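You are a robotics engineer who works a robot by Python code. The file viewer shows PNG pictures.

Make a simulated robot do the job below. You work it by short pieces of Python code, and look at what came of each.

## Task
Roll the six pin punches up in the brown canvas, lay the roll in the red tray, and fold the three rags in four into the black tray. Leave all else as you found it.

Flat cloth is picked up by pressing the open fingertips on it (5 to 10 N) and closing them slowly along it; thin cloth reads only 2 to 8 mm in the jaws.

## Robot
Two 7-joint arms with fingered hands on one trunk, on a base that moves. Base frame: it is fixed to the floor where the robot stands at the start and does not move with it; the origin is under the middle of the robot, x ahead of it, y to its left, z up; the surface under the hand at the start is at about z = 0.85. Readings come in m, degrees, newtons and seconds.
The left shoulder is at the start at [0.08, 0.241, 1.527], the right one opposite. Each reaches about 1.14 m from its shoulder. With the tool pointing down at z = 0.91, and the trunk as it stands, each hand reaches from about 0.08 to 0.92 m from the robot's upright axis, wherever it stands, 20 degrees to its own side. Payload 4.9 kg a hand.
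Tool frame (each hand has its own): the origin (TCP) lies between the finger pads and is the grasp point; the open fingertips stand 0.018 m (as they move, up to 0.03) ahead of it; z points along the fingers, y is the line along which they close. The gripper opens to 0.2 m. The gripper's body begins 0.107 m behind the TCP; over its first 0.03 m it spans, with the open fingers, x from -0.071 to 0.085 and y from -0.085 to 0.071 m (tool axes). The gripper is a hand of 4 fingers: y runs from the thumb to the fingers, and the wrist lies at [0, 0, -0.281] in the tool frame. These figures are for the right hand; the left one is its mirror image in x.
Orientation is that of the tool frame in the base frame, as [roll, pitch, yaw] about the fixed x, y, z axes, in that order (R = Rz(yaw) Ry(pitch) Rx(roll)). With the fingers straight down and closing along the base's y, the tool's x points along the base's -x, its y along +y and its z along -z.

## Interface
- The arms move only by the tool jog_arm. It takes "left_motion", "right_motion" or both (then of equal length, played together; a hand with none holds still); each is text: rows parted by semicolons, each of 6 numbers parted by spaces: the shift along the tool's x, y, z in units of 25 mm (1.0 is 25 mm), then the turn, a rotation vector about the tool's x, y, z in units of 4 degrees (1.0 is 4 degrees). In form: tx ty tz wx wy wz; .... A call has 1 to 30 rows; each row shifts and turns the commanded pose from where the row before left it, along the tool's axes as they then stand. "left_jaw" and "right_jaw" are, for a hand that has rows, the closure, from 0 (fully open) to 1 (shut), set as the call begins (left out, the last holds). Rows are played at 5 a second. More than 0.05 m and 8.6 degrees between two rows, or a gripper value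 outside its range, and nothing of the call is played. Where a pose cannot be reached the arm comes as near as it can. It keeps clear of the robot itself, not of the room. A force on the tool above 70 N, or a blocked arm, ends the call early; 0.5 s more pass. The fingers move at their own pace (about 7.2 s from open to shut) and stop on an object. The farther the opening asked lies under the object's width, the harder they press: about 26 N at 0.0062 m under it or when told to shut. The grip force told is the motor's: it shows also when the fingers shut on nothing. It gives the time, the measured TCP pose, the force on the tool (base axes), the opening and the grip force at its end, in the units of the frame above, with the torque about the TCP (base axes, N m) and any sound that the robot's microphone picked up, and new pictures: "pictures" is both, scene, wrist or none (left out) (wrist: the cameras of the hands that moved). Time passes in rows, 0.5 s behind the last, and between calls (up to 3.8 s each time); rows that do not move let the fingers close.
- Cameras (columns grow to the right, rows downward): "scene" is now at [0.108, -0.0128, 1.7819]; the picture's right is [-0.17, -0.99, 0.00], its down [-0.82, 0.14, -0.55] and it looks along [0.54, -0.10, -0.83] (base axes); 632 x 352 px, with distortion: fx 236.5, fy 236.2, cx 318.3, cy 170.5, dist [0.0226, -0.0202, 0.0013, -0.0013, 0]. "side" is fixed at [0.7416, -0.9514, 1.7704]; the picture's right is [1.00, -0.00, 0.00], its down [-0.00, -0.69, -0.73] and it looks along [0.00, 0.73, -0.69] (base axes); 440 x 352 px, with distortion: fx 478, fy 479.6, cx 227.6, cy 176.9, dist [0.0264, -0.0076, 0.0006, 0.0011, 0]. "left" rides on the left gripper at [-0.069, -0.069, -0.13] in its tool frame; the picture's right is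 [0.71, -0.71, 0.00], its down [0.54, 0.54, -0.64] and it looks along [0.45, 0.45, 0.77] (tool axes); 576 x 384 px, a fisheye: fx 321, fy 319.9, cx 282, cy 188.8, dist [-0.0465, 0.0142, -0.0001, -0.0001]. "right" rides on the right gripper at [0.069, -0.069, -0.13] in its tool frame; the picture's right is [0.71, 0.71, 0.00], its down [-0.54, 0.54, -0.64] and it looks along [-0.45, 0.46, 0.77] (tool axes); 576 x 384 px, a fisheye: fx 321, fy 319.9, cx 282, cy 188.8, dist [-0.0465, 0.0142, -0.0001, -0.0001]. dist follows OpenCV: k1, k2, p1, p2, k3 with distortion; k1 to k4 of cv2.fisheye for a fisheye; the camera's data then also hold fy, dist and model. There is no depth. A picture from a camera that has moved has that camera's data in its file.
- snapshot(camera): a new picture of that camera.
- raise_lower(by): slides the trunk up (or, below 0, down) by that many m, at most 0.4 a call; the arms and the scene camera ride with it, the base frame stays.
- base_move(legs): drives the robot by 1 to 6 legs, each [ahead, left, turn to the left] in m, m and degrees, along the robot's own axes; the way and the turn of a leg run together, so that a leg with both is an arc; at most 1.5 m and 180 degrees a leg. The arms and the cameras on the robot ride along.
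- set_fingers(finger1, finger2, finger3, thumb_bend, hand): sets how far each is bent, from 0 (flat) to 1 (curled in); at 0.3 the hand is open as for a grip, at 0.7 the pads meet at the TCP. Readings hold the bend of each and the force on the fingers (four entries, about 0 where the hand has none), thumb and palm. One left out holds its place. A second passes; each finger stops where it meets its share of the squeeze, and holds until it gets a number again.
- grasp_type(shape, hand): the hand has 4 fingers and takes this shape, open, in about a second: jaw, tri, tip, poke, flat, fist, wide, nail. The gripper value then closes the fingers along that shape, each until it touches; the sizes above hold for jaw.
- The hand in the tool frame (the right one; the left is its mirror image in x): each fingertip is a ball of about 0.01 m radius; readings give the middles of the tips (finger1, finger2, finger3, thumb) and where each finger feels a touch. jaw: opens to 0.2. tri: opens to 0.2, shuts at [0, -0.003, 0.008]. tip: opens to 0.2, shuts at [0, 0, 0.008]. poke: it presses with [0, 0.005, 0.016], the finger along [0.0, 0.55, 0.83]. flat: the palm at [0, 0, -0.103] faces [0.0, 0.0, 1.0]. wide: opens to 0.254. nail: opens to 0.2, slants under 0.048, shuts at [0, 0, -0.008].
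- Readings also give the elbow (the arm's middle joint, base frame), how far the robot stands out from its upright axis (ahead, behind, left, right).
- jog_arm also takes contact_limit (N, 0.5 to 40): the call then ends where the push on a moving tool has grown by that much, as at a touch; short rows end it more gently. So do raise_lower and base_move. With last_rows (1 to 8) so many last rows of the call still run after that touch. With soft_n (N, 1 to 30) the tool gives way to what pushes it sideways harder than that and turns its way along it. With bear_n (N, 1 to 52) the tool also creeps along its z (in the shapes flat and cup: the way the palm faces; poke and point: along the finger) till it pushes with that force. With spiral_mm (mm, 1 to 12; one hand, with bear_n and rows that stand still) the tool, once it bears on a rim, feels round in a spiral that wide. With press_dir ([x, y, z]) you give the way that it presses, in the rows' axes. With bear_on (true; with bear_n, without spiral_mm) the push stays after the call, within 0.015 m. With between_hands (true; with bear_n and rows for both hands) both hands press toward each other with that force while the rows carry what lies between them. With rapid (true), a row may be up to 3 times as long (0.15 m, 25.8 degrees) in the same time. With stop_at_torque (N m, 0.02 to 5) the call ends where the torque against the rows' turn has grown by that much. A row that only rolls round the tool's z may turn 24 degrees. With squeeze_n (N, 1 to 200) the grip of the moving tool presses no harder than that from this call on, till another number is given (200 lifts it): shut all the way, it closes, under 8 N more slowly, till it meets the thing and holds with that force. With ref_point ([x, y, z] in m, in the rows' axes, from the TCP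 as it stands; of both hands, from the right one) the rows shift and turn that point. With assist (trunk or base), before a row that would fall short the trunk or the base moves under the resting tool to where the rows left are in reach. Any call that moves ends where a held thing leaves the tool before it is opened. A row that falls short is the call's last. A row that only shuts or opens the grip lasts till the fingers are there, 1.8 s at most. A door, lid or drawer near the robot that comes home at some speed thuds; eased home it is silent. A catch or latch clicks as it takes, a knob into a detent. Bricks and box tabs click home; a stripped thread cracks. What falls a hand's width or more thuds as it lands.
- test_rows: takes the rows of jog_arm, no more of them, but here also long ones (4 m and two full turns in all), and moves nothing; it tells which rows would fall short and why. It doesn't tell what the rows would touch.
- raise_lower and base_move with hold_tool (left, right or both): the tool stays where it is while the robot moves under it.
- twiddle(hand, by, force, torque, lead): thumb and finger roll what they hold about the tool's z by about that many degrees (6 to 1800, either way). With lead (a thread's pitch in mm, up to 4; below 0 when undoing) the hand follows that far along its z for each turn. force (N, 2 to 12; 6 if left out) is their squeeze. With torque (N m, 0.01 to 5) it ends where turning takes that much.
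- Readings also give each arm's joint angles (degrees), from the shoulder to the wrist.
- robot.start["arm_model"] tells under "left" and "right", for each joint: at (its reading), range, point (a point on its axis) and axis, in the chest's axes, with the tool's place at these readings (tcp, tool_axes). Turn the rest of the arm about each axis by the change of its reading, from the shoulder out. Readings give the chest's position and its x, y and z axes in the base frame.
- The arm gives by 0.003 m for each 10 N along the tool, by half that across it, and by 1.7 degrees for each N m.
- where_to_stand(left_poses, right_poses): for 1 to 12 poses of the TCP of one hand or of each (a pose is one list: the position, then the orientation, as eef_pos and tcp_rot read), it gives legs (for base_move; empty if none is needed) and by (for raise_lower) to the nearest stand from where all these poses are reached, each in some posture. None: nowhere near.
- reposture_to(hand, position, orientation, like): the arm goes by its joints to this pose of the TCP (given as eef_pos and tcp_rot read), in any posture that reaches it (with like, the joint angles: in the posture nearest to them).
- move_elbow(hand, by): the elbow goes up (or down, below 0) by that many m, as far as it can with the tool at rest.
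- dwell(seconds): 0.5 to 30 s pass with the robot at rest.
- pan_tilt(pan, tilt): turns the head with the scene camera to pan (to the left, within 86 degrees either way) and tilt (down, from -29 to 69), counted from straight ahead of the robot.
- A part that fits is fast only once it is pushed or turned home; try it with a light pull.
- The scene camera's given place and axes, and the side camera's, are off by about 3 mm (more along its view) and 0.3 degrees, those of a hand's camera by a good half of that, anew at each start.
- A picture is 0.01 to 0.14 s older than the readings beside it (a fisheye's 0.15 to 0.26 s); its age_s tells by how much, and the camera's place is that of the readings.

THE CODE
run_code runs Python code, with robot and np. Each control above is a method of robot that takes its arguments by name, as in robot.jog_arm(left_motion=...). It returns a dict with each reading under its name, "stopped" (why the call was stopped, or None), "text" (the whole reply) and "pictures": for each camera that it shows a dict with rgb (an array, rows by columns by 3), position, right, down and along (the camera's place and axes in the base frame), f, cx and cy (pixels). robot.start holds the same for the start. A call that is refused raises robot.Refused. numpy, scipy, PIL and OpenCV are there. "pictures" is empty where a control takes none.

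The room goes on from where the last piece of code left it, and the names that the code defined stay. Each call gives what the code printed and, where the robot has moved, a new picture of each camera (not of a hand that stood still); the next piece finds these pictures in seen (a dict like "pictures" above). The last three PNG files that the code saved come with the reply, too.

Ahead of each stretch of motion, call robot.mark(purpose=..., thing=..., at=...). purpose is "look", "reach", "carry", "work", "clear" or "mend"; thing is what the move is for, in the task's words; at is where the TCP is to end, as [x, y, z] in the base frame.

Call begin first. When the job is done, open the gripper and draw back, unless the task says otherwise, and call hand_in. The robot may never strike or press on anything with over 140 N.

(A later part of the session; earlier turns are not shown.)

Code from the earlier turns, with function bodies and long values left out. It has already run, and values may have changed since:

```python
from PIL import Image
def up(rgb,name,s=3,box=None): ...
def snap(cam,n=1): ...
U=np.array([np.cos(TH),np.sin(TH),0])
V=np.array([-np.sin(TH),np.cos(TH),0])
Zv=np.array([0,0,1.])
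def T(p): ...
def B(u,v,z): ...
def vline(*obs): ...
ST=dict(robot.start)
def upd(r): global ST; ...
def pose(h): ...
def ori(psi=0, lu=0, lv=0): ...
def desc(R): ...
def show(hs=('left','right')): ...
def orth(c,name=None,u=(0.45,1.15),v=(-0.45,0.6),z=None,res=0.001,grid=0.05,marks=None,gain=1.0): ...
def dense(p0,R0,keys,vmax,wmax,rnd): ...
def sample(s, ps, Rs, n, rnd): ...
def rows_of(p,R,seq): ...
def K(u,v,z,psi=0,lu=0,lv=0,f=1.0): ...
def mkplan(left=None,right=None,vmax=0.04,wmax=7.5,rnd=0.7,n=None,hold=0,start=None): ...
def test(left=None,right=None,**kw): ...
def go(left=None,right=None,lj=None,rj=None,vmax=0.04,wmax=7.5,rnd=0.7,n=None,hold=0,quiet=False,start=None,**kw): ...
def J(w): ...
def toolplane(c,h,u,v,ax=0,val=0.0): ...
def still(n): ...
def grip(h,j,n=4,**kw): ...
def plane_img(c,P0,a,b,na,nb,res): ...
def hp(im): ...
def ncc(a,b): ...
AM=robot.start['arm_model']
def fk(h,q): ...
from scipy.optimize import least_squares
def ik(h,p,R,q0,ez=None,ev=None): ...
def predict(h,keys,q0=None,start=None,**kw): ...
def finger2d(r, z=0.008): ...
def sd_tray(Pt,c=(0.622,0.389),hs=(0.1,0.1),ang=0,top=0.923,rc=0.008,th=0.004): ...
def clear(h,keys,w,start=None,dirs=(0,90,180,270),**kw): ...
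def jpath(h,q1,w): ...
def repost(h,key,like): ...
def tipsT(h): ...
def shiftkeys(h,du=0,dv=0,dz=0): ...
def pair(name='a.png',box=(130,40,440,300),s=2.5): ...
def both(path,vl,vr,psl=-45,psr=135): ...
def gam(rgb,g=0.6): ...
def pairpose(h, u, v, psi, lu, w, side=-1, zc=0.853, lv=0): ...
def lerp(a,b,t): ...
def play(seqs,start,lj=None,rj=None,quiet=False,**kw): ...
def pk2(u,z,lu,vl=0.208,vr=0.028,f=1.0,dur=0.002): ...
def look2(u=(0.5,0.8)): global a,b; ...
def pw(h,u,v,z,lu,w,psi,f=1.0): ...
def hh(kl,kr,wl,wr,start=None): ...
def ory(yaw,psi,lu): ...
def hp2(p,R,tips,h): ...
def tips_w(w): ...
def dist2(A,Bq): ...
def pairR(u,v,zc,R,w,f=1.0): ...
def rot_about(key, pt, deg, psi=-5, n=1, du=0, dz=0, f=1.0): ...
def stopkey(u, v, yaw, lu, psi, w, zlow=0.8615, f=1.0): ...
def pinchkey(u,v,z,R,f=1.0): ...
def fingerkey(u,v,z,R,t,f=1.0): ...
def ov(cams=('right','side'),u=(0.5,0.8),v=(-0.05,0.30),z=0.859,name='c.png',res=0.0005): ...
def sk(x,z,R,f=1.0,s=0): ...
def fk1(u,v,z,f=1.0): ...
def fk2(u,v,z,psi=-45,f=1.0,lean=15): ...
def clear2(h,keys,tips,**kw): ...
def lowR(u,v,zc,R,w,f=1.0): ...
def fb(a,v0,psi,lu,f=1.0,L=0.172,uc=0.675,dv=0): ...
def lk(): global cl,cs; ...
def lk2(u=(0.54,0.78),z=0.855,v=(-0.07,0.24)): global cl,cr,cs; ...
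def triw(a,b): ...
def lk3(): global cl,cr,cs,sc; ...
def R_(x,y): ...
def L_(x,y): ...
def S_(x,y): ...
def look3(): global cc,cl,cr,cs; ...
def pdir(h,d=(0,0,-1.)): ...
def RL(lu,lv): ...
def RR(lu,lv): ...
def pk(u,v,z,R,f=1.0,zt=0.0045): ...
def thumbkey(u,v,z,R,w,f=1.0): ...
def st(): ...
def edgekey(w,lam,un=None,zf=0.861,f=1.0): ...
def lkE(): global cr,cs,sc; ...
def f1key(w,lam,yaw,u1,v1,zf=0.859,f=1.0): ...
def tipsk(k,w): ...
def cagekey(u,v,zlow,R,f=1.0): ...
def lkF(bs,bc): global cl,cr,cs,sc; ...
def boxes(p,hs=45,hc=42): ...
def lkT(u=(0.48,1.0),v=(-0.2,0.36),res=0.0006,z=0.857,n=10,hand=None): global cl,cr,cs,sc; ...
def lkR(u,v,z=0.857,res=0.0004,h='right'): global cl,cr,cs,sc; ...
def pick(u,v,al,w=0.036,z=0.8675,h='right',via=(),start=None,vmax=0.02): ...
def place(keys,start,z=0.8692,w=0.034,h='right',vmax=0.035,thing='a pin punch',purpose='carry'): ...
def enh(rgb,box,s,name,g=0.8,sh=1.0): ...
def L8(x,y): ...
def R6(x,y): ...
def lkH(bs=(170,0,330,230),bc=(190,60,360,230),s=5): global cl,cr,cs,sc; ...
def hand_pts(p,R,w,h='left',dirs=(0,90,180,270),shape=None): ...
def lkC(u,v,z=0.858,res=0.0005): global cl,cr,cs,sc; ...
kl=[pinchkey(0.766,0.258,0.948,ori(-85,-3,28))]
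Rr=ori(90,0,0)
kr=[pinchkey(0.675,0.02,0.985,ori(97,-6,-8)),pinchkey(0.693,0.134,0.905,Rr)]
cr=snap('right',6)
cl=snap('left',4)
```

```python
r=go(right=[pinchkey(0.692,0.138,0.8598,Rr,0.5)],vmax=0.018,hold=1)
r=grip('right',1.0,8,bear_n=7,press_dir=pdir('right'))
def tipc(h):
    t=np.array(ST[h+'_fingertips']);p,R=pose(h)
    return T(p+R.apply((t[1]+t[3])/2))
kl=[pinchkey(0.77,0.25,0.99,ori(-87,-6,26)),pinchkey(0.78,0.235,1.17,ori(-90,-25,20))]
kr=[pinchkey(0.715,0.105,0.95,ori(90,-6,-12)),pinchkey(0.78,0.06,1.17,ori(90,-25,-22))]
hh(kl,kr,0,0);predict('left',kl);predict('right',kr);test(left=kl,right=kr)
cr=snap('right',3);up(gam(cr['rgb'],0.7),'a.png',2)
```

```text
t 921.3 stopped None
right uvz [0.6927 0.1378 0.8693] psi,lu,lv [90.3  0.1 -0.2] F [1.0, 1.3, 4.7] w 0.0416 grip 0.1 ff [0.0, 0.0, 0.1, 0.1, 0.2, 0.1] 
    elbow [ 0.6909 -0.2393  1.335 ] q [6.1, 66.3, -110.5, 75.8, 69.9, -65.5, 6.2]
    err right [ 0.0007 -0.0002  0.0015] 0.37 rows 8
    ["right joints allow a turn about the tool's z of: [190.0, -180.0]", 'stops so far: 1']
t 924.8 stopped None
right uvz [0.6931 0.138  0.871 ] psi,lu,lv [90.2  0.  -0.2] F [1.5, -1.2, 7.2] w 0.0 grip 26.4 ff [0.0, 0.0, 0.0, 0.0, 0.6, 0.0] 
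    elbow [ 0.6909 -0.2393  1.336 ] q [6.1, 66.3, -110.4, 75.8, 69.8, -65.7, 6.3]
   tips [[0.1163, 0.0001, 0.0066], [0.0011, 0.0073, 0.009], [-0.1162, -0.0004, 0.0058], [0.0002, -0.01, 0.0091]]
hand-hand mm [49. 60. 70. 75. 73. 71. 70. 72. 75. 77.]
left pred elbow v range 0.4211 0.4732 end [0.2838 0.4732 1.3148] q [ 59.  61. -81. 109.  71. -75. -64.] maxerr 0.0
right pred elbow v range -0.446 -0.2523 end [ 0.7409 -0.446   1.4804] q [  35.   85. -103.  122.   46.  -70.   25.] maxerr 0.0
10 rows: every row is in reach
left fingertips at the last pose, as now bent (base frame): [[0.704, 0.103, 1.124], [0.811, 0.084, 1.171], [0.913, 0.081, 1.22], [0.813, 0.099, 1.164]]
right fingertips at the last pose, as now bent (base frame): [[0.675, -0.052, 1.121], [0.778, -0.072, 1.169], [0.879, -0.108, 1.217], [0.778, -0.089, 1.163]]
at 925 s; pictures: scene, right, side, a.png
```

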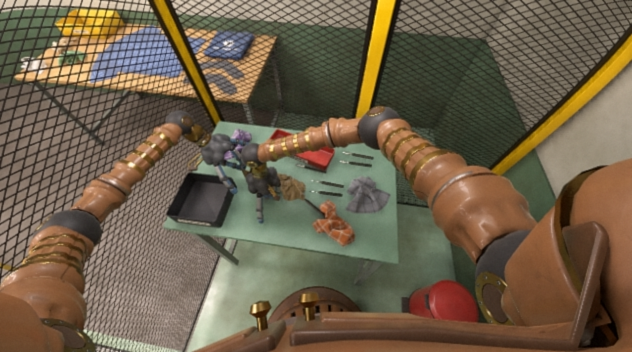

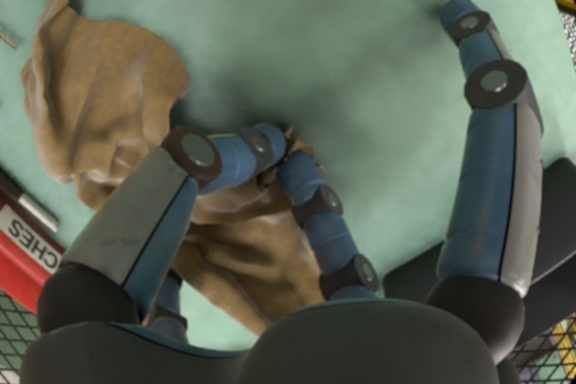

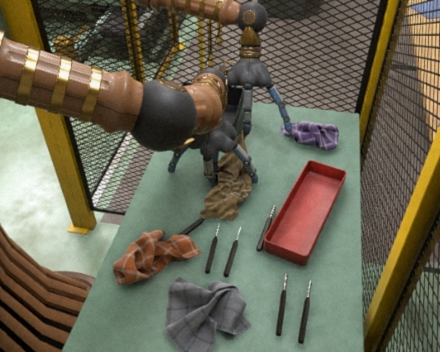

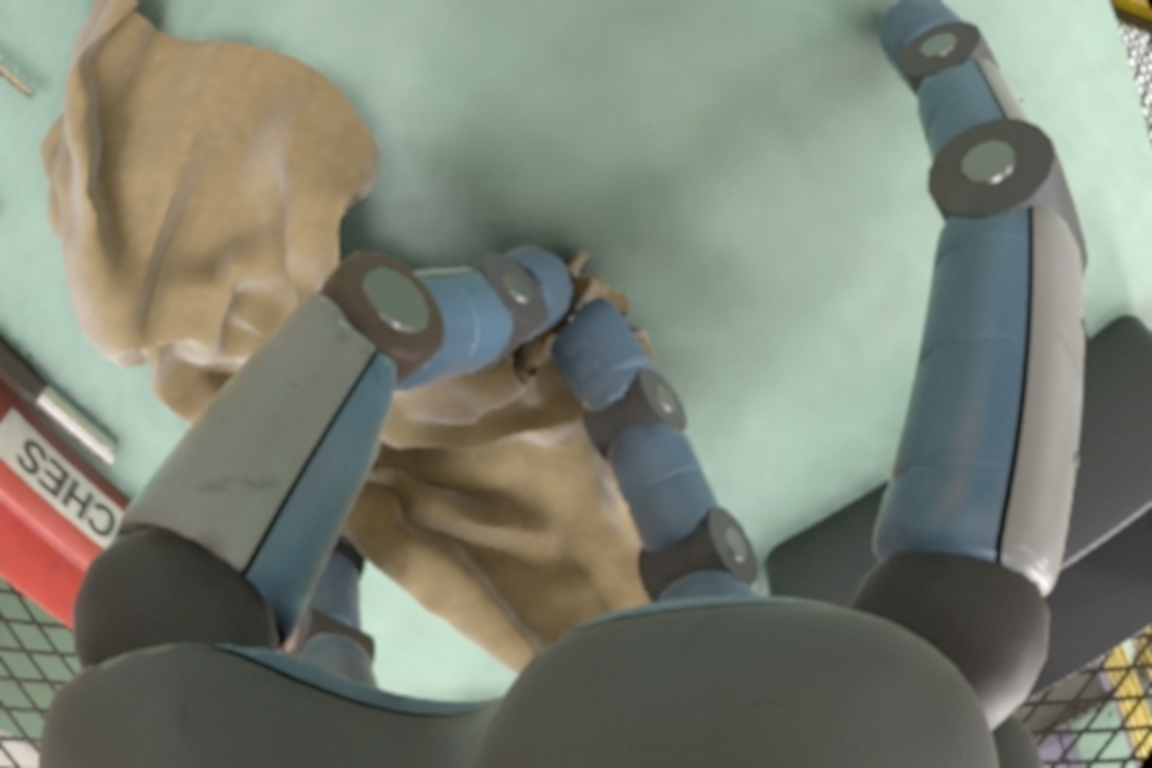

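```python
for u_,v_,z_,psi,lu,lv in [(0.81,0.21,1.16,-90,-18,15),(0.81,0.21,1.16,-70,-20,15),(0.82,0.21,1.15,-80,-12,15),(0.82,0.21,1.16,-60,-22,12)]:
    kl=[pinchkey(0.775,0.245,0.99,ori(-83,-6,24)),pinchkey(u_,v_,z_,ori(psi,lu,lv))]
    kr=[pinchkey(0.72,0.10,0.95,ori(90,-6,-12)),pinchkey(u_,v_-0.175,z_,ori(90,-22,-22))]
    predict('left',kl);hh(kl,kr,0,0)
```

```text
left pred elbow v range 0.4204 0.4609 end [0.354  0.4609 1.351 ] q [ 49.  66. -82. 102.  71. -79. -59.] maxerr 0.0
hand-hand mm [47. 54. 64. 75. 73. 70. 66. 66. 67. 70. 72.]
left pred elbow v range 0.4204 0.4562 end [0.3457 0.4562 1.3333] q [ 49.  63. -80. 104.  68. -80. -39.] maxerr 0.0
hand-hand mm [47. 54. 62. 71. 77. 75. 73. 73. 75. 77. 79.]
left pred elbow v range 0.4203 0.4478 end [0.3842 0.4478 1.3618] q [ 44.  67. -81.  95.  75. -83. -51.] maxerr 0.0
hand-hand mm [48. 55. 65. 77. 75. 72. 71. 72. 74. 75.]
left pred elbow v range 0.4205 0.4498 end [0.3515 0.4498 1.3275] q [ 48.  63. -80. 104.  63. -81. -28.] maxerr 0.0
hand-hand mm [47. 54. 61. 67. 74. 77. 75. 75. 77. 80. 79.]
at 925 s; pictures: none, as the robot has not moved
```

```python
kl=[pinchkey(0.775,0.245,0.99,ori(-83,-6,24)),pinchkey(0.82,0.21,1.155,ori(-78,-13,15))]
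kr=[pinchkey(0.72,0.10,0.95,ori(90,-6,-12)),pinchkey(0.82,0.035,1.155,ori(90,-20,-22))]
robot.mark(purpose='mend',thing='the brown canvas',at=[float(x) for x in kr[-1][0]])
r=go(left=kl,right=kr,vmax=0.025,wmax=5,hold=2)
_=snap('side',6)
lkH(bs=(195,30,335,240),bc=(215,90,345,215),s=5.5)
```

```text
t 928.5 stopped None
left uvz [0.8181 0.2115 1.1629] psi,lu,lv [-78.4 -12.9  15.3] F [0.0, -1.2, -0.6] w 0.0 grip 26.2 ff [0.0, 0.0, 0.1, 0.1, 0.0, 0.1] 
    elbow [0.3761 0.4525 1.364 ] q [45.6, 67.8, -80.8, 97.5, 75.3, -82.3, -48.3]
right uvz [0.8173 0.0325 1.1594] psi,lu,lv [ 90.1 -19.8 -22. ] F [0.9, -0.1, -2.3] w 0.0 grip 26.4 ff [0.0, 0.0, 0.1, 0.0, 0.0, 0.0] 
    elbow [ 0.7357 -0.4802  1.487 ] q [38.6, 86.1, -103.7, 117.5, 54.3, -62.3, 16.7]
    err left [-0.0002 -0.0006  0.0004] 0.42 rows 18
    err right [-0.0001  0.0004 -0.0025] 0.2 rows 18
    ["left joints allow a turn about the tool's z of: [120.0, -230.0]", "right joints allow a turn about the tool's z of: [210.0, -180.0]", 'stops so far: 1']
at 930 s; pictures: scene, right, left, side, a.png, b.png, c.png
```

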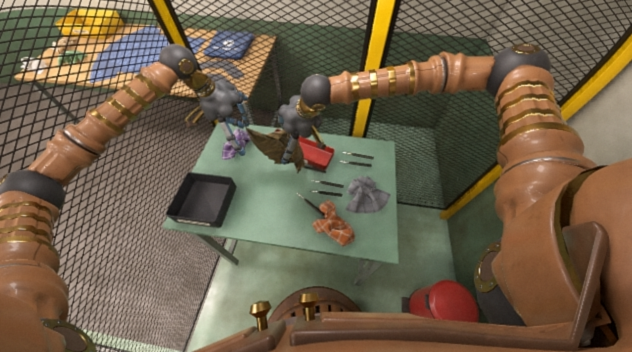

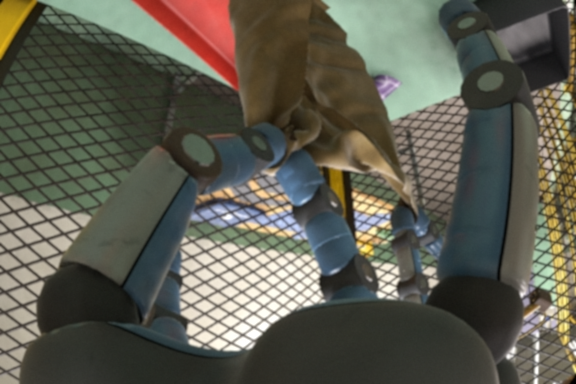

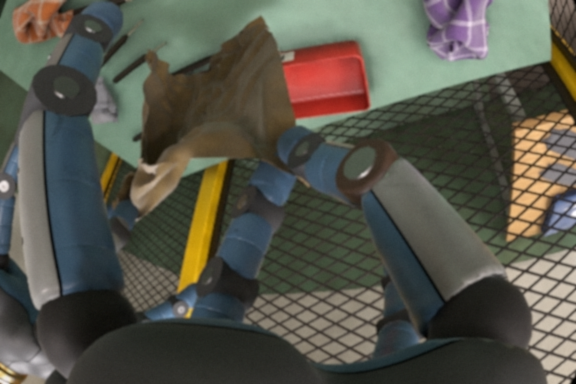

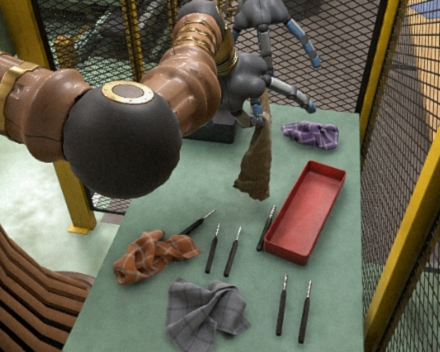

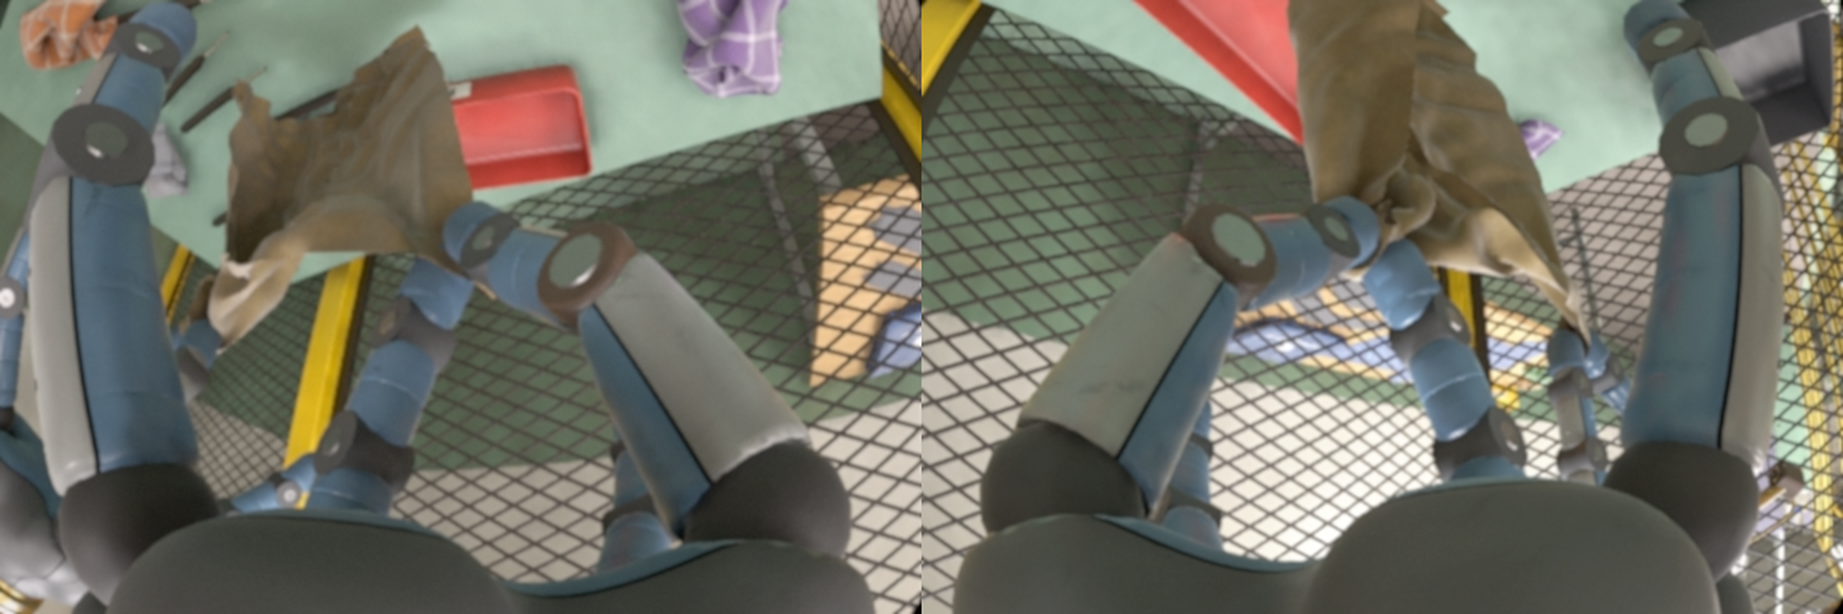

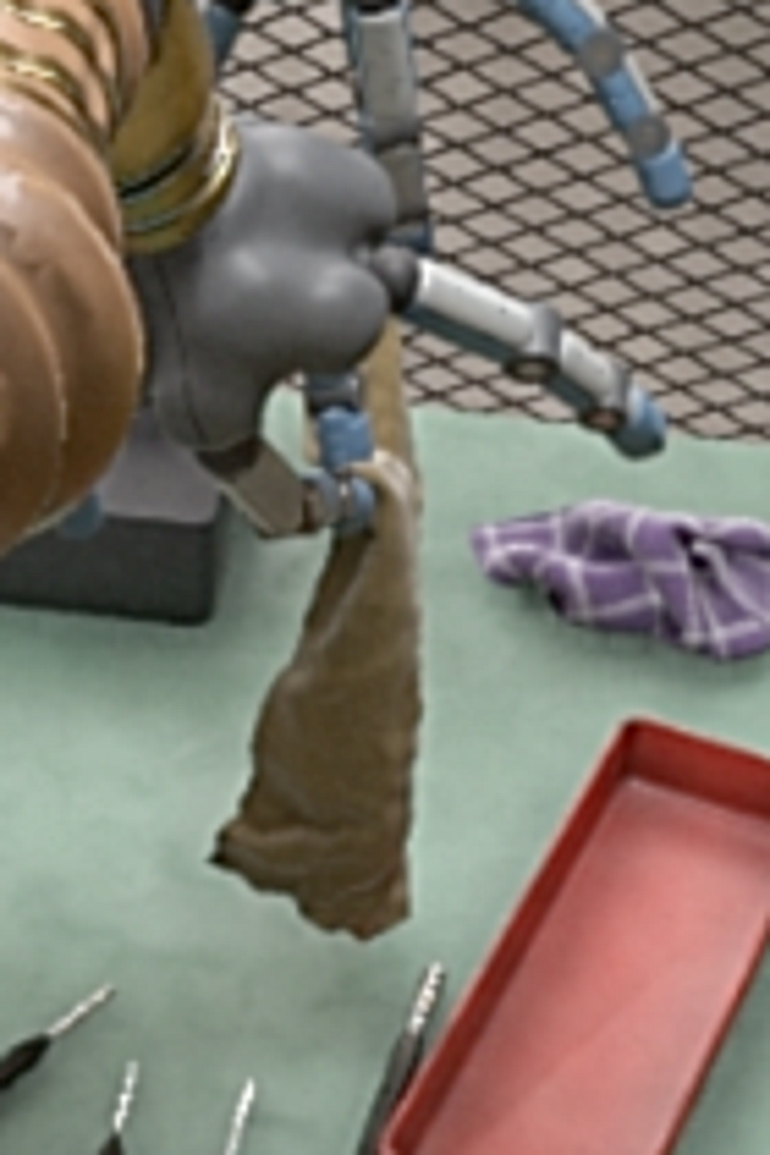

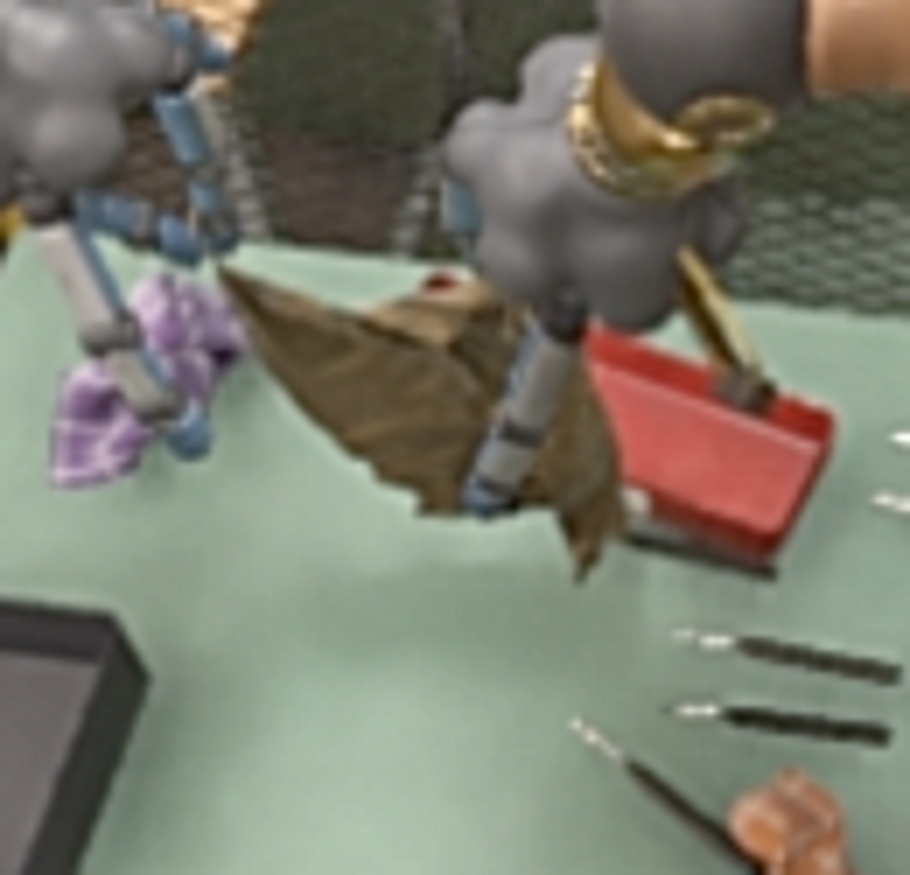

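```python
for u_,z_,psi,lu,lv in [(0.58,1.135,-78,0,12),(0.58,1.135,-60,5,5),(0.60,1.135,-60,-8,10),(0.58,1.135,-78,12,5)]:
    kl=[pinchkey(u_,0.215,z_,ori(psi,lu,lv))]
    kr=[pinchkey(u_,0.015,z_,ori(90,lu-5,-20))]
    predict('left',kl);predict('right',kr);hh(kl,kr,0,0)
test(left=kl,right=kr)
```

```text
left pred elbow v range 0.455 0.5008 end [0.2394 0.5008 1.3457] q [ 66.  66. -92. 125.  79. -94. -38.] maxerr 0.0
right pred elbow v range -0.4787 -0.4552 end [ 0.7356 -0.4552  1.4456] q [  36.   81. -106.  137.   57.  -72.   34.] maxerr 0.0
hand-hand mm [76. 79. 82. 85. 88. 91. 93. 95.]
left pred elbow v range 0.4545 0.4943 end [0.2835 0.4943 1.3576] q [  60.   68.  -91.  123.   78. -101.  -15.] maxerr 0.0
right pred elbow v range -0.4801 -0.4671 end [ 0.7333 -0.4671  1.4483] q [  37.   81. -105.  135.   64.  -68.   30.] maxerr 0.0
hand-hand mm [76. 78. 81. 85. 88. 93. 96. 98.]
left pred elbow v range 0.455 0.4926 end [0.2259 0.4926 1.3232] q [ 68.  63. -91. 128.  70. -93. -20.] maxerr 0.0
right pred elbow v range -0.4777 -0.443 end [ 0.7377 -0.443   1.4434] q [  34.   81. -107.  139.   48.  -77.   38.] maxerr 0.0
hand-hand mm [ 76.  79.  83.  88.  92.  97. 101. 102.]
left pred elbow v range 0.454 0.4916 end [0.3124 0.4916 1.3768] q [  56.   71.  -92.  118.   84. -102.  -33.] maxerr 0.0
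right pred elbow v range -0.4833 -0.4783 end [ 0.7297 -0.4798  1.4472] q [  39.   81. -104.  131.   73.  -64.   22.] maxerr 0.0
hand-hand mm [76. 77. 79. 81. 83. 85. 87. 88.]
8 rows: every row is in reach
left fingertips at the last pose, as now bent (base frame): [[0.497, 0.105, 1.162], [0.611, 0.102, 1.131], [0.722, 0.111, 1.111], [0.608, 0.117, 1.131]]
right fingertips at the last pose, as now bent (base frame): [[0.459, -0.07, 1.15], [0.574, -0.079, 1.137], [0.687, -0.107, 1.123], [0.571, -0.097, 1.13]]
at 930 s; pictures: scene, side
```

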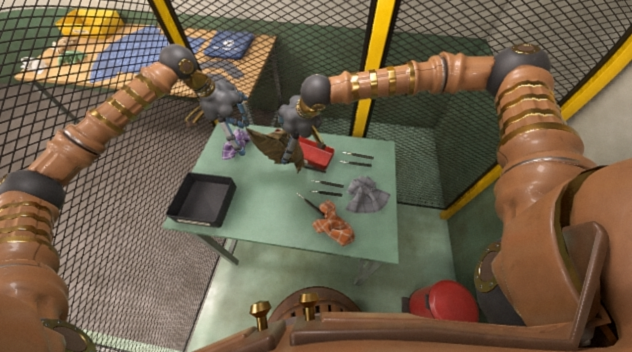

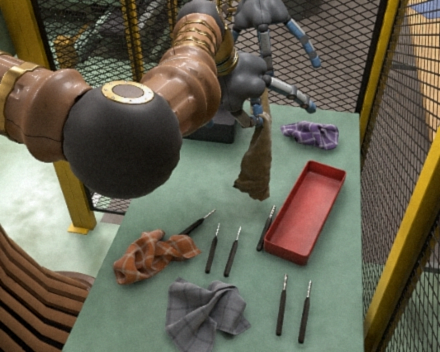

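```python
print(AM['left']['range'])
def minelb(h,k,q0=None,dz=0,dv=0,du=0):
    q=np.array(ST[h+'_joint angles'],float) if q0 is None else np.array(q0,float)
    lo=np.array(AM[h]['range'])[:,0]+3;hi=np.array(AM[h]['range'])[:,1]-3
    p=k[0]-Zv*dz-V*dv-U*du;R=k[1]
    def f(x):
        a,Q,pts=fk(h,x);return np.r_[(a-p)*100,(R.inv()*Q).as_rotvec()*20,(T(pts[3])[1]*0+pts[3]@V-0.2)*0.5]
    q=least_squares(f,np.clip(q,lo+.1,hi-.1),bounds=(lo,hi)).x;a,Q,pts=fk(h,q)
    return T(pts[3]+Zv*dz+V*dv+U*du),np.round(q),round(np.linalg.norm(a-p),4)
for lu,lv in [(0,12),(-15,12),(-30,12)]:
    for dz in (0,0.15):
        print(lu,lv,dz,minelb('left',pinchkey(0.59,0.215,1.135,ori(-78,lu,lv)),dz=dz))
```

```text
[[-107.0, 107.0], [-66.0, 124.0], [-147.0, 147.0], [2.0, 147.0], [-164.0, 164.0], [-115.0, 115.0], [-172.0, 172.0]]
0 12 0 (array([0.249 , 0.4314, 1.2401]), array([  63.,   49.,  -79.,  123.,   69., -112.,  -43.]), np.float64(0.0))
0 12 0.15 (array([0.1993, 0.3069, 1.2813]), array([  71.,   27.,  -84.,  114.,   43., -112.,  -65.]), np.float64(0.0))
-15 12 0 (array([0.1921, 0.358 , 1.162 ]), array([  73.,   34.,  -78.,  133.,   53., -112.,  -55.]), np.float64(0.0))
-15 12 0.15 (array([0.1439, 0.2   , 1.2393]), array([ 101.,   13., -102.,  123.,   30., -106.,  -82.]), np.float64(0.0))
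-30 12 0 (array([0.1587, 0.2   , 1.0892]), array([  94.,   12.,  -86.,  140.,   37., -111.,  -79.]), np.float64(0.0))
-30 12 0.15 (array([0.0427, 0.3453, 1.3186]), array([ 104.,   40., -120.,  128.,   39.,  -71.,  -65.]), np.float64(0.0))
at 930 s; pictures: none, as the robot has not moved
```

```python
st()
```

```text
  tipsT [[0.71, 0.0422, 1.1151], [0.8194, 0.0439, 1.1542], [0.9286, 0.0269, 1.1928], [0.8208, 0.0265, 1.1478]] 
  bend [0.26, 0.7, 0.26, 0.7] touch None meanF [0.89, -0.37, -1.61]
at 930 s; pictures: none, as the robot has not moved
```

```python
sc=snap('scene',6); sd=snap('side',6)
from PIL import Image
Image.fromarray(np.clip(sc['rgb'],0,255).astype(np.uint8)).resize((1264,704),Image.LANCZOS).save('a.png')
Image.fromarray(np.clip(sd['rgb'],0,255).astype(np.uint8)).resize((1100,880),Image.LANCZOS).save('b.png')
```

```text
at 930 s; pictures: a.png, b.png
```

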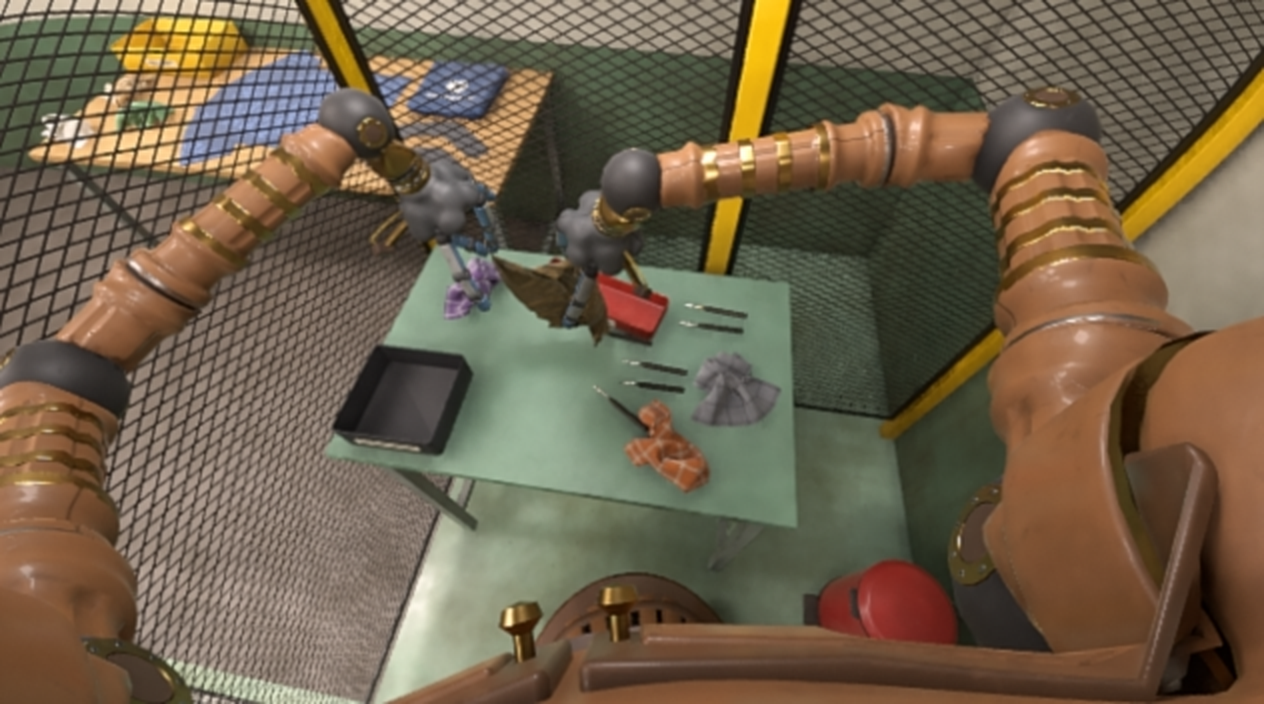

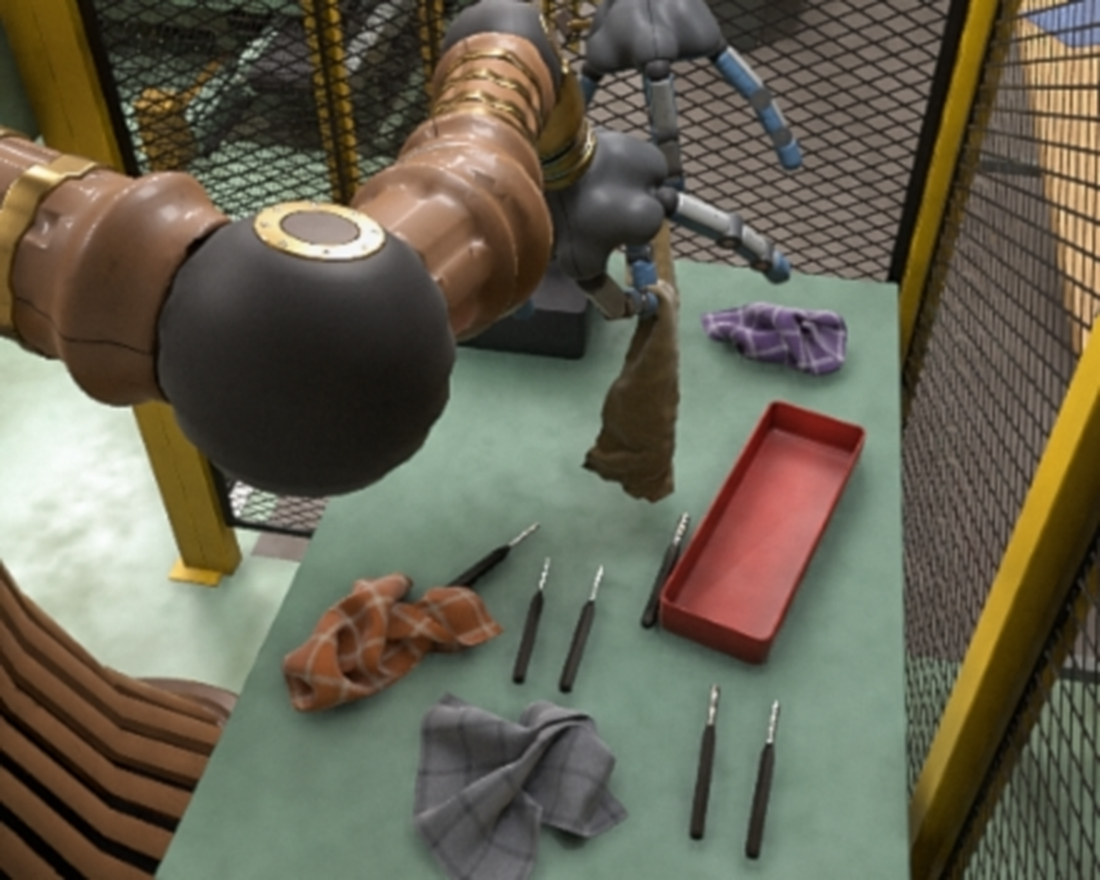

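```python
show()
def selfmove(h,dz,q0=None):
    q=np.array(ST[h+'_joint angles'],float) if q0 is None else np.array(q0,float)
    p,R,pts=fk(h,q);z0=pts[3][2]
    lo=np.array(AM[h]['range'])[:,0]+1;hi=np.array(AM[h]['range'])[:,1]-1
    for s in np.linspace(0,1,8)[1:]:
        qq=q.copy()
        def f(x):
            a,Q,pts=fk(h,x);return np.r_[(a-p)*100,(R.inv()*Q).as_rotvec()*20,(pts[3][2]-z0-s*dz)*10,(x-qq)*0.001]
        q=least_squares(f,np.clip(q,lo+.1,hi-.1),bounds=(lo,hi)).x
    a,Q,pts=fk(h,q);print('elbow',T(pts[3]),np.round(q),np.linalg.norm(a-p));return q
print(AM['left']['range'])
for dz in (0,-0.05,-0.1,-0.15):
    q=selfmove('left',dz)
    kl=[K(0.60,0.225,1.15,-78,-15,12),K(0.60,0.225,1.09,-78,-15,12),K(0.70,0.235,0.99,-85,-13,8),K(0.81,0.24,0.89,-88,-10,5)]
    predict('left',kl,q0=q)
```

```text
t 928.5 stopped None
left uvz [0.8181 0.2115 1.1629] psi,lu,lv [-78.4 -12.9  15.3] F [0.0, -1.2, -0.6] w 0.0 grip 26.2 ff [0.0, 0.0, 0.1, 0.1, 0.0, 0.1] 
    elbow [0.3761 0.4525 1.364 ] q [45.6, 67.8, -80.8, 97.5, 75.3, -82.3, -48.3]
right uvz [0.8173 0.0325 1.1594] psi,lu,lv [ 90.1 -19.8 -22. ] F [0.9, -0.1, -2.3] w 0.0 grip 26.4 ff [0.0, 0.0, 0.1, 0.0, 0.0, 0.0] 
    elbow [ 0.7357 -0.4802  1.487 ] q [38.6, 86.1, -103.7, 117.5, 54.3, -62.3, 16.7]
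[[-107.0, 107.0], [-66.0, 124.0], [-147.0, 147.0], [2.0, 147.0], [-164.0, 164.0], [-115.0, 115.0], [-172.0, 172.0]]
elbow [0.3767 0.4535 1.3635] [ 46.  68. -81.  98.  75. -82. -48.] 0.0
left pred elbow v range 0.3933 0.4955 end [0.3826 0.3933 1.2756] q [ 41.  56. -96.  77.  59. -66. -64.] maxerr 0.0
elbow [0.3772 0.4256 1.3135] [ 44.  60. -72.  97.  68. -91. -51.] 5.33945020463583e-08
left pred elbow v range 0.3716 0.4492 end [0.3675 0.3716 1.2402] q [ 41.  50. -88.  77.  52. -72. -69.] maxerr 0.0
elbow [0.3824 0.3828 1.2635] [  39.   51.  -61.   97.   60. -100.  -55.] 1.959100075799493e-07
left pred elbow v range 0.3359 0.387 end [0.3542 0.3359 1.2014] q [ 39.  42. -76.  77.  43. -78. -75.] maxerr 0.0
elbow [0.3963 0.312  1.2136] [  28.   42.  -42.   97.   47. -110.  -63.] 9.24150423478303e-07
left pred elbow v range 0.2918 0.3293 end [0.3505 0.3185 1.1873] q [ 38.  39. -71.  77.  39. -81. -77.] maxerr 0.0
at 930 s; pictures: none, as the robot has not moved
```

```python
RLk=lambda lu,lv,psi=-80: ori(psi,lu,lv)
RRk=lambda lu,lv,psi=90: ori(psi,lu,lv)
path=[(0.60,1.160,-15),(0.545,1.150,-15),(0.548,1.11,-15),(0.60,1.06,-15),(0.69,0.985,-13),(0.77,0.915,-11),(0.815,0.888,-10)]
kl=[pinchkey(u,0.228,z,RLk(lu,12,-82)) for u,z,lu in path]
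kr=[pinchkey(u,0.036,z,RRk(lu,-16)) for u,z,lu in path]
q=selfmove('left',-0.08)
predict('left',kl,q0=q);predict('right',kr)
hh(kl,kr,0.0,0.0)
clear('left',kl,0.0,dirs=(90,270));clear('right',kr,0.0,dirs=(90,270))
test(kl,kr)
```

```text
elbow [0.3796 0.4022 1.2835] [ 41.  55. -66.  97.  64. -96. -53.] 1.1836822698333436e-07
left pred elbow v range 0.3485 0.4179 end [0.3575 0.3485 1.2131] q [ 40.  44. -78.  75.  53. -75. -71.] maxerr 0.0
right pred elbow v range -0.475 -0.3591 end [ 0.7273 -0.3937  1.3799] q [  27.   74. -121.   90.   57.  -45.    9.] maxerr 0.0
hand-hand mm [75. 76. 77. 77. 78. 79. 80. 80. 80. 80. 80. 80. 80. 80. 80. 80. 80. 80.
 80.]
left clearance mm black,red,table,lfence,bfence [ 30.4  29.6  10.4 222.2 189.8] at rows [15 18 18 18 18]
right clearance mm black,red,table,lfence,bfence [211.7  18.9   6.9 474.7 188.9] at rows [16 17 18  8 18]
19 rows: every row is in reach
left fingertips at the last pose, as now bent (base frame): [[0.729, 0.083, 0.873], [0.846, 0.073, 0.887], [0.958, 0.078, 0.907], [0.844, 0.089, 0.883]]
right fingertips at the last pose, as now bent (base frame): [[0.696, -0.088, 0.87], [0.809, -0.102, 0.889], [0.919, -0.135, 0.91], [0.807, -0.12, 0.884]]
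at 930 s; pictures: scene, side
```

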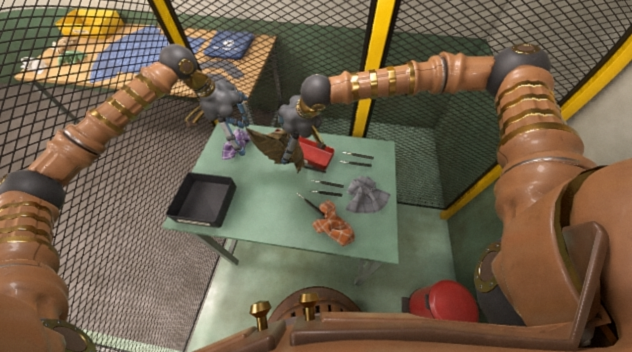

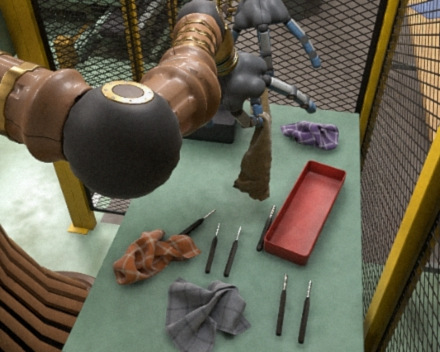

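```python
robot.mark(purpose='mend',thing='the brown canvas',at=[float(x) for x in kl[1][0]])
upd(robot.move_elbow(hand='left',by=-0.08));show(('left',))
go(kl[:2],kr[:2],vmax=0.025,hold=2)
sc=snap('scene',6); sd=snap('side',6)
enh(sc['rgb'],(150,80,330,260),5,'a.png')
enh(sd['rgb'],(40,20,300,280),4,'b.png')
```

```text
t 931.5 stopped None
left uvz [0.8181 0.2113 1.1631] psi,lu,lv [-78.4 -12.9  15.5] F [0.9, 0.0, -0.2] w 0.0 grip 26.1 ff [0.0, 0.0, 0.0, 0.1, 0.0, 0.0] 
    elbow [0.3786 0.4052 1.29  ] q [41.7, 55.8, -67.1, 97.4, 64.6, -94.7, -53.0]
t 935.2 stopped None
left uvz [0.5424 0.23   1.1574] psi,lu,lv [-82.  -15.   11.9] F [-0.6, -0.7, -0.1] w 0.0 grip 25.7 ff [0.0, 0.0, 0.1, 0.0, 0.0, 0.0] 
    elbow [0.1258 0.4599 1.266 ] q [83.1, 54.2, -92.1, 139.4, 65.0, -96.0, -48.7]
right uvz [0.5423 0.0359 1.1577] psi,lu,lv [ 89.9 -14.8 -15.8] F [0.6, -0.5, -0.3] w 0.0 grip 25.4 ff [0.0, 0.0, 0.1, 0.1, 0.0, 0.1] 
    elbow [ 0.7463 -0.3482  1.453 ] q [21.6, 81.5, -104.9, 140.0, 51.3, -87.7, 49.0]
    err left [-0.0005  0.0003 -0.0002] 0.13 rows 15
    err right [-0.0006  0.0021  0.0003] 0.28 rows 15
    ["left joints allow a turn about the tool's z of: [140.0, -230.0]", "right joints allow a turn about the tool's z of: [150.0, -250.0]", 'stops so far: 1']
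at 939 s; pictures: scene, right, left, side, a.png, b.png
```

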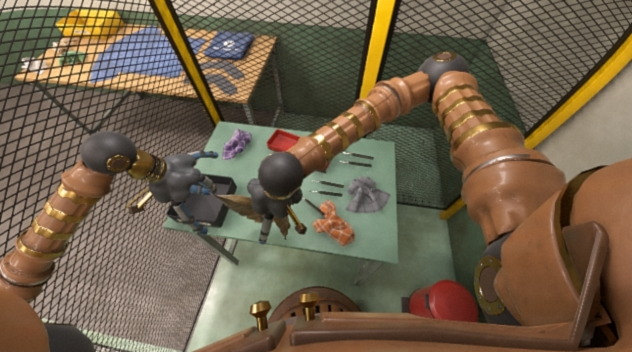

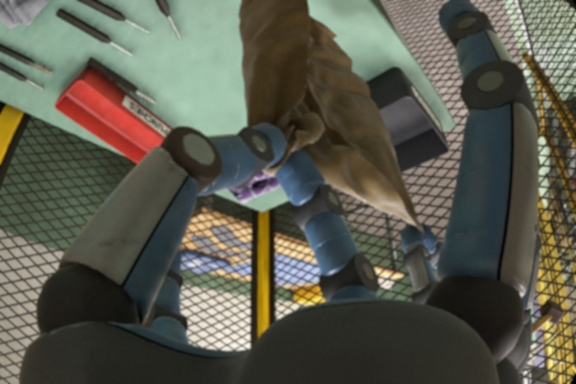

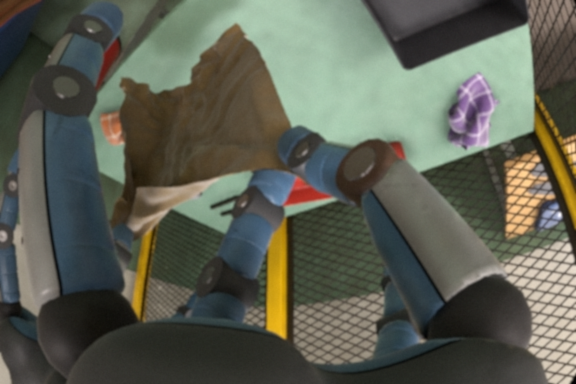

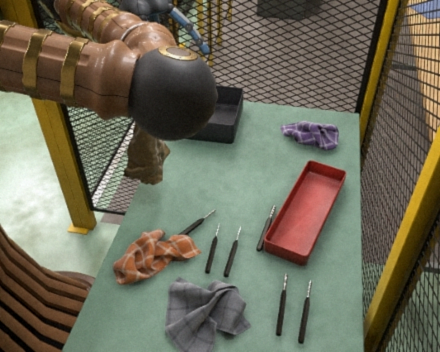

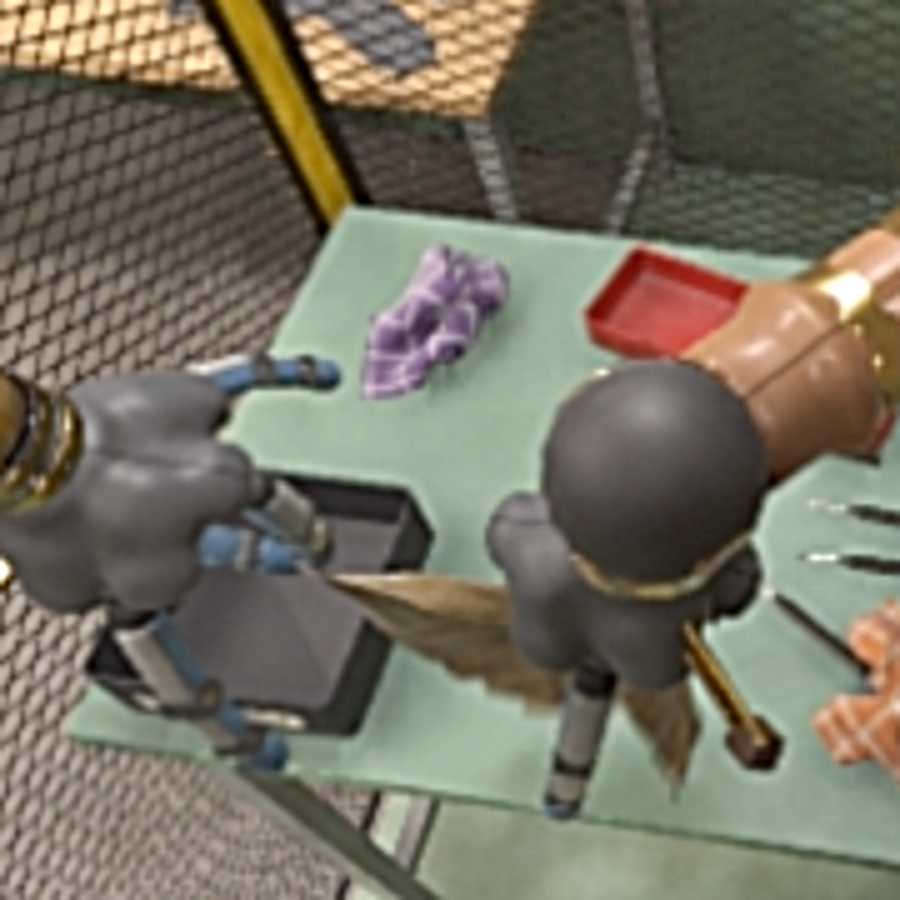

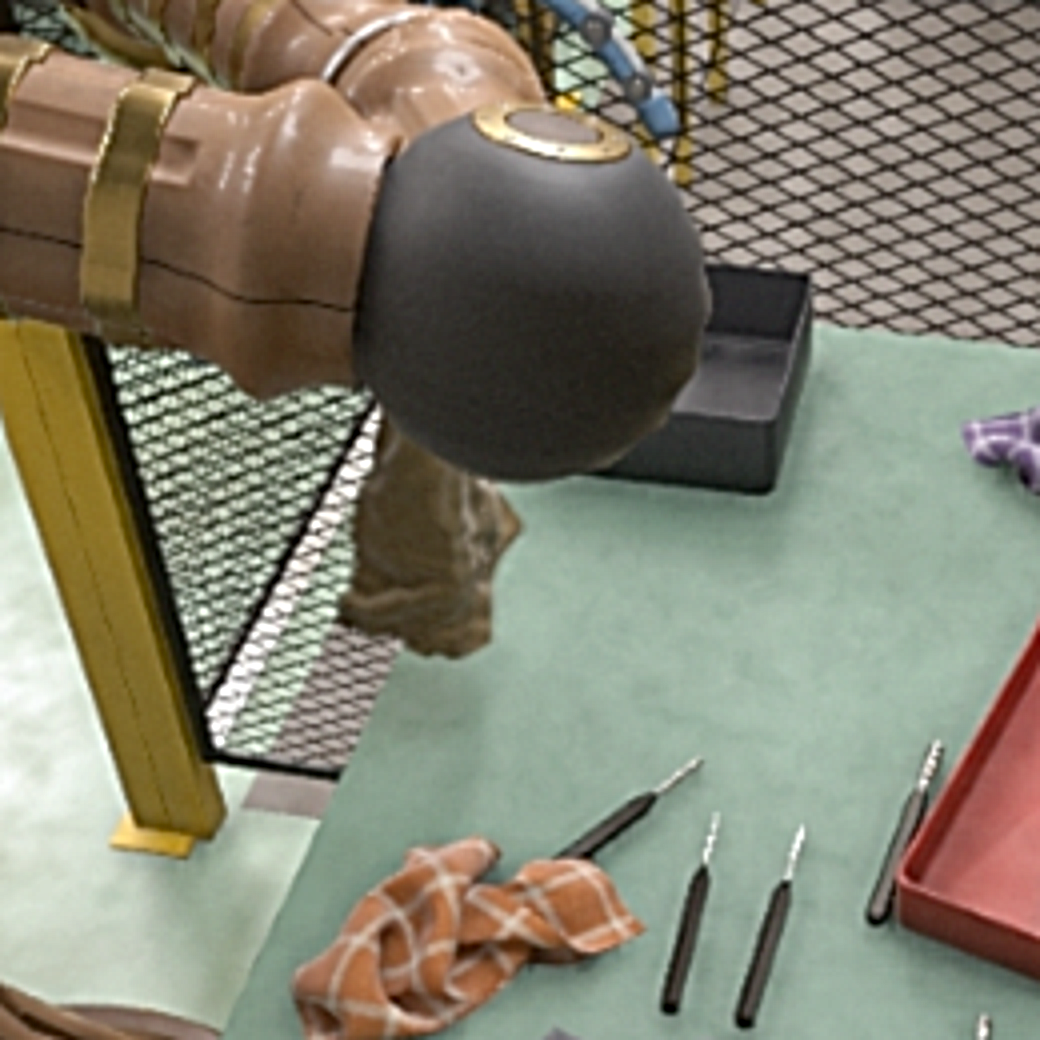

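```python
robot.mark(purpose='mend',thing='the brown canvas',at=[float(x) for x in kl[-1][0]])
path=[(0.56,1.11,-15),(0.61,1.06,-15),(0.69,0.985,-13),(0.77,0.918,-11),(0.812,0.892,-10)]
kl=[pinchkey(u,0.228,z,RLk(lu,12,-82)) for u,z,lu in path]
kr=[pinchkey(u,0.036,z,RRk(lu,-16)) for u,z,lu in path]
predict('left',kl)
go(kl,kr,vmax=0.02,hold=2)
lkT(u=(0.46,0.95),v=(-0.15,0.34))
```

```text
left pred elbow v range 0.3737 0.4589 end [0.3627 0.3737 1.2421] q [ 41.  50. -86.  75.  59. -71. -67.] maxerr 0.0
t 943.8 stopped None
left uvz [0.811  0.2304 0.8997] psi,lu,lv [-82.   -9.9  11.9] F [-1.0, -1.5, -0.5] w 0.0 grip 26.0 ff [0.0, 0.0, 0.0, 0.1, 0.1, 0.0] 
    elbow [0.3571 0.3729 1.236 ] q [42.6, 48.8, -85.2, 77.2, 57.5, -72.2, -67.2]
right uvz [0.8117 0.032  0.9013] psi,lu,lv [ 90.2 -10.3 -16.3] F [2.1, -1.4, -1.6] w 0.0 grip 26.1 ff [0.0, 0.0, 0.1, 0.0, 0.0, 0.0] 
    elbow [ 0.7277 -0.4024  1.383 ] q [28.4, 73.9, -121.3, 92.2, 54.9, -45.5, 10.7]
    err left [ 0.0003  0.0008 -0.    ] 0.18 rows 23
    err right [ 0.001  -0.0018  0.0017] 0.43 rows 23
    ["left joints allow a turn about the tool's z of: [110.0, -260.0]", "right joints allow a turn about the tool's z of: [210.0, -210.0]", 'stops so far: 1']
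at 944 s; pictures: scene, right, left, side, c.png, a.png
```

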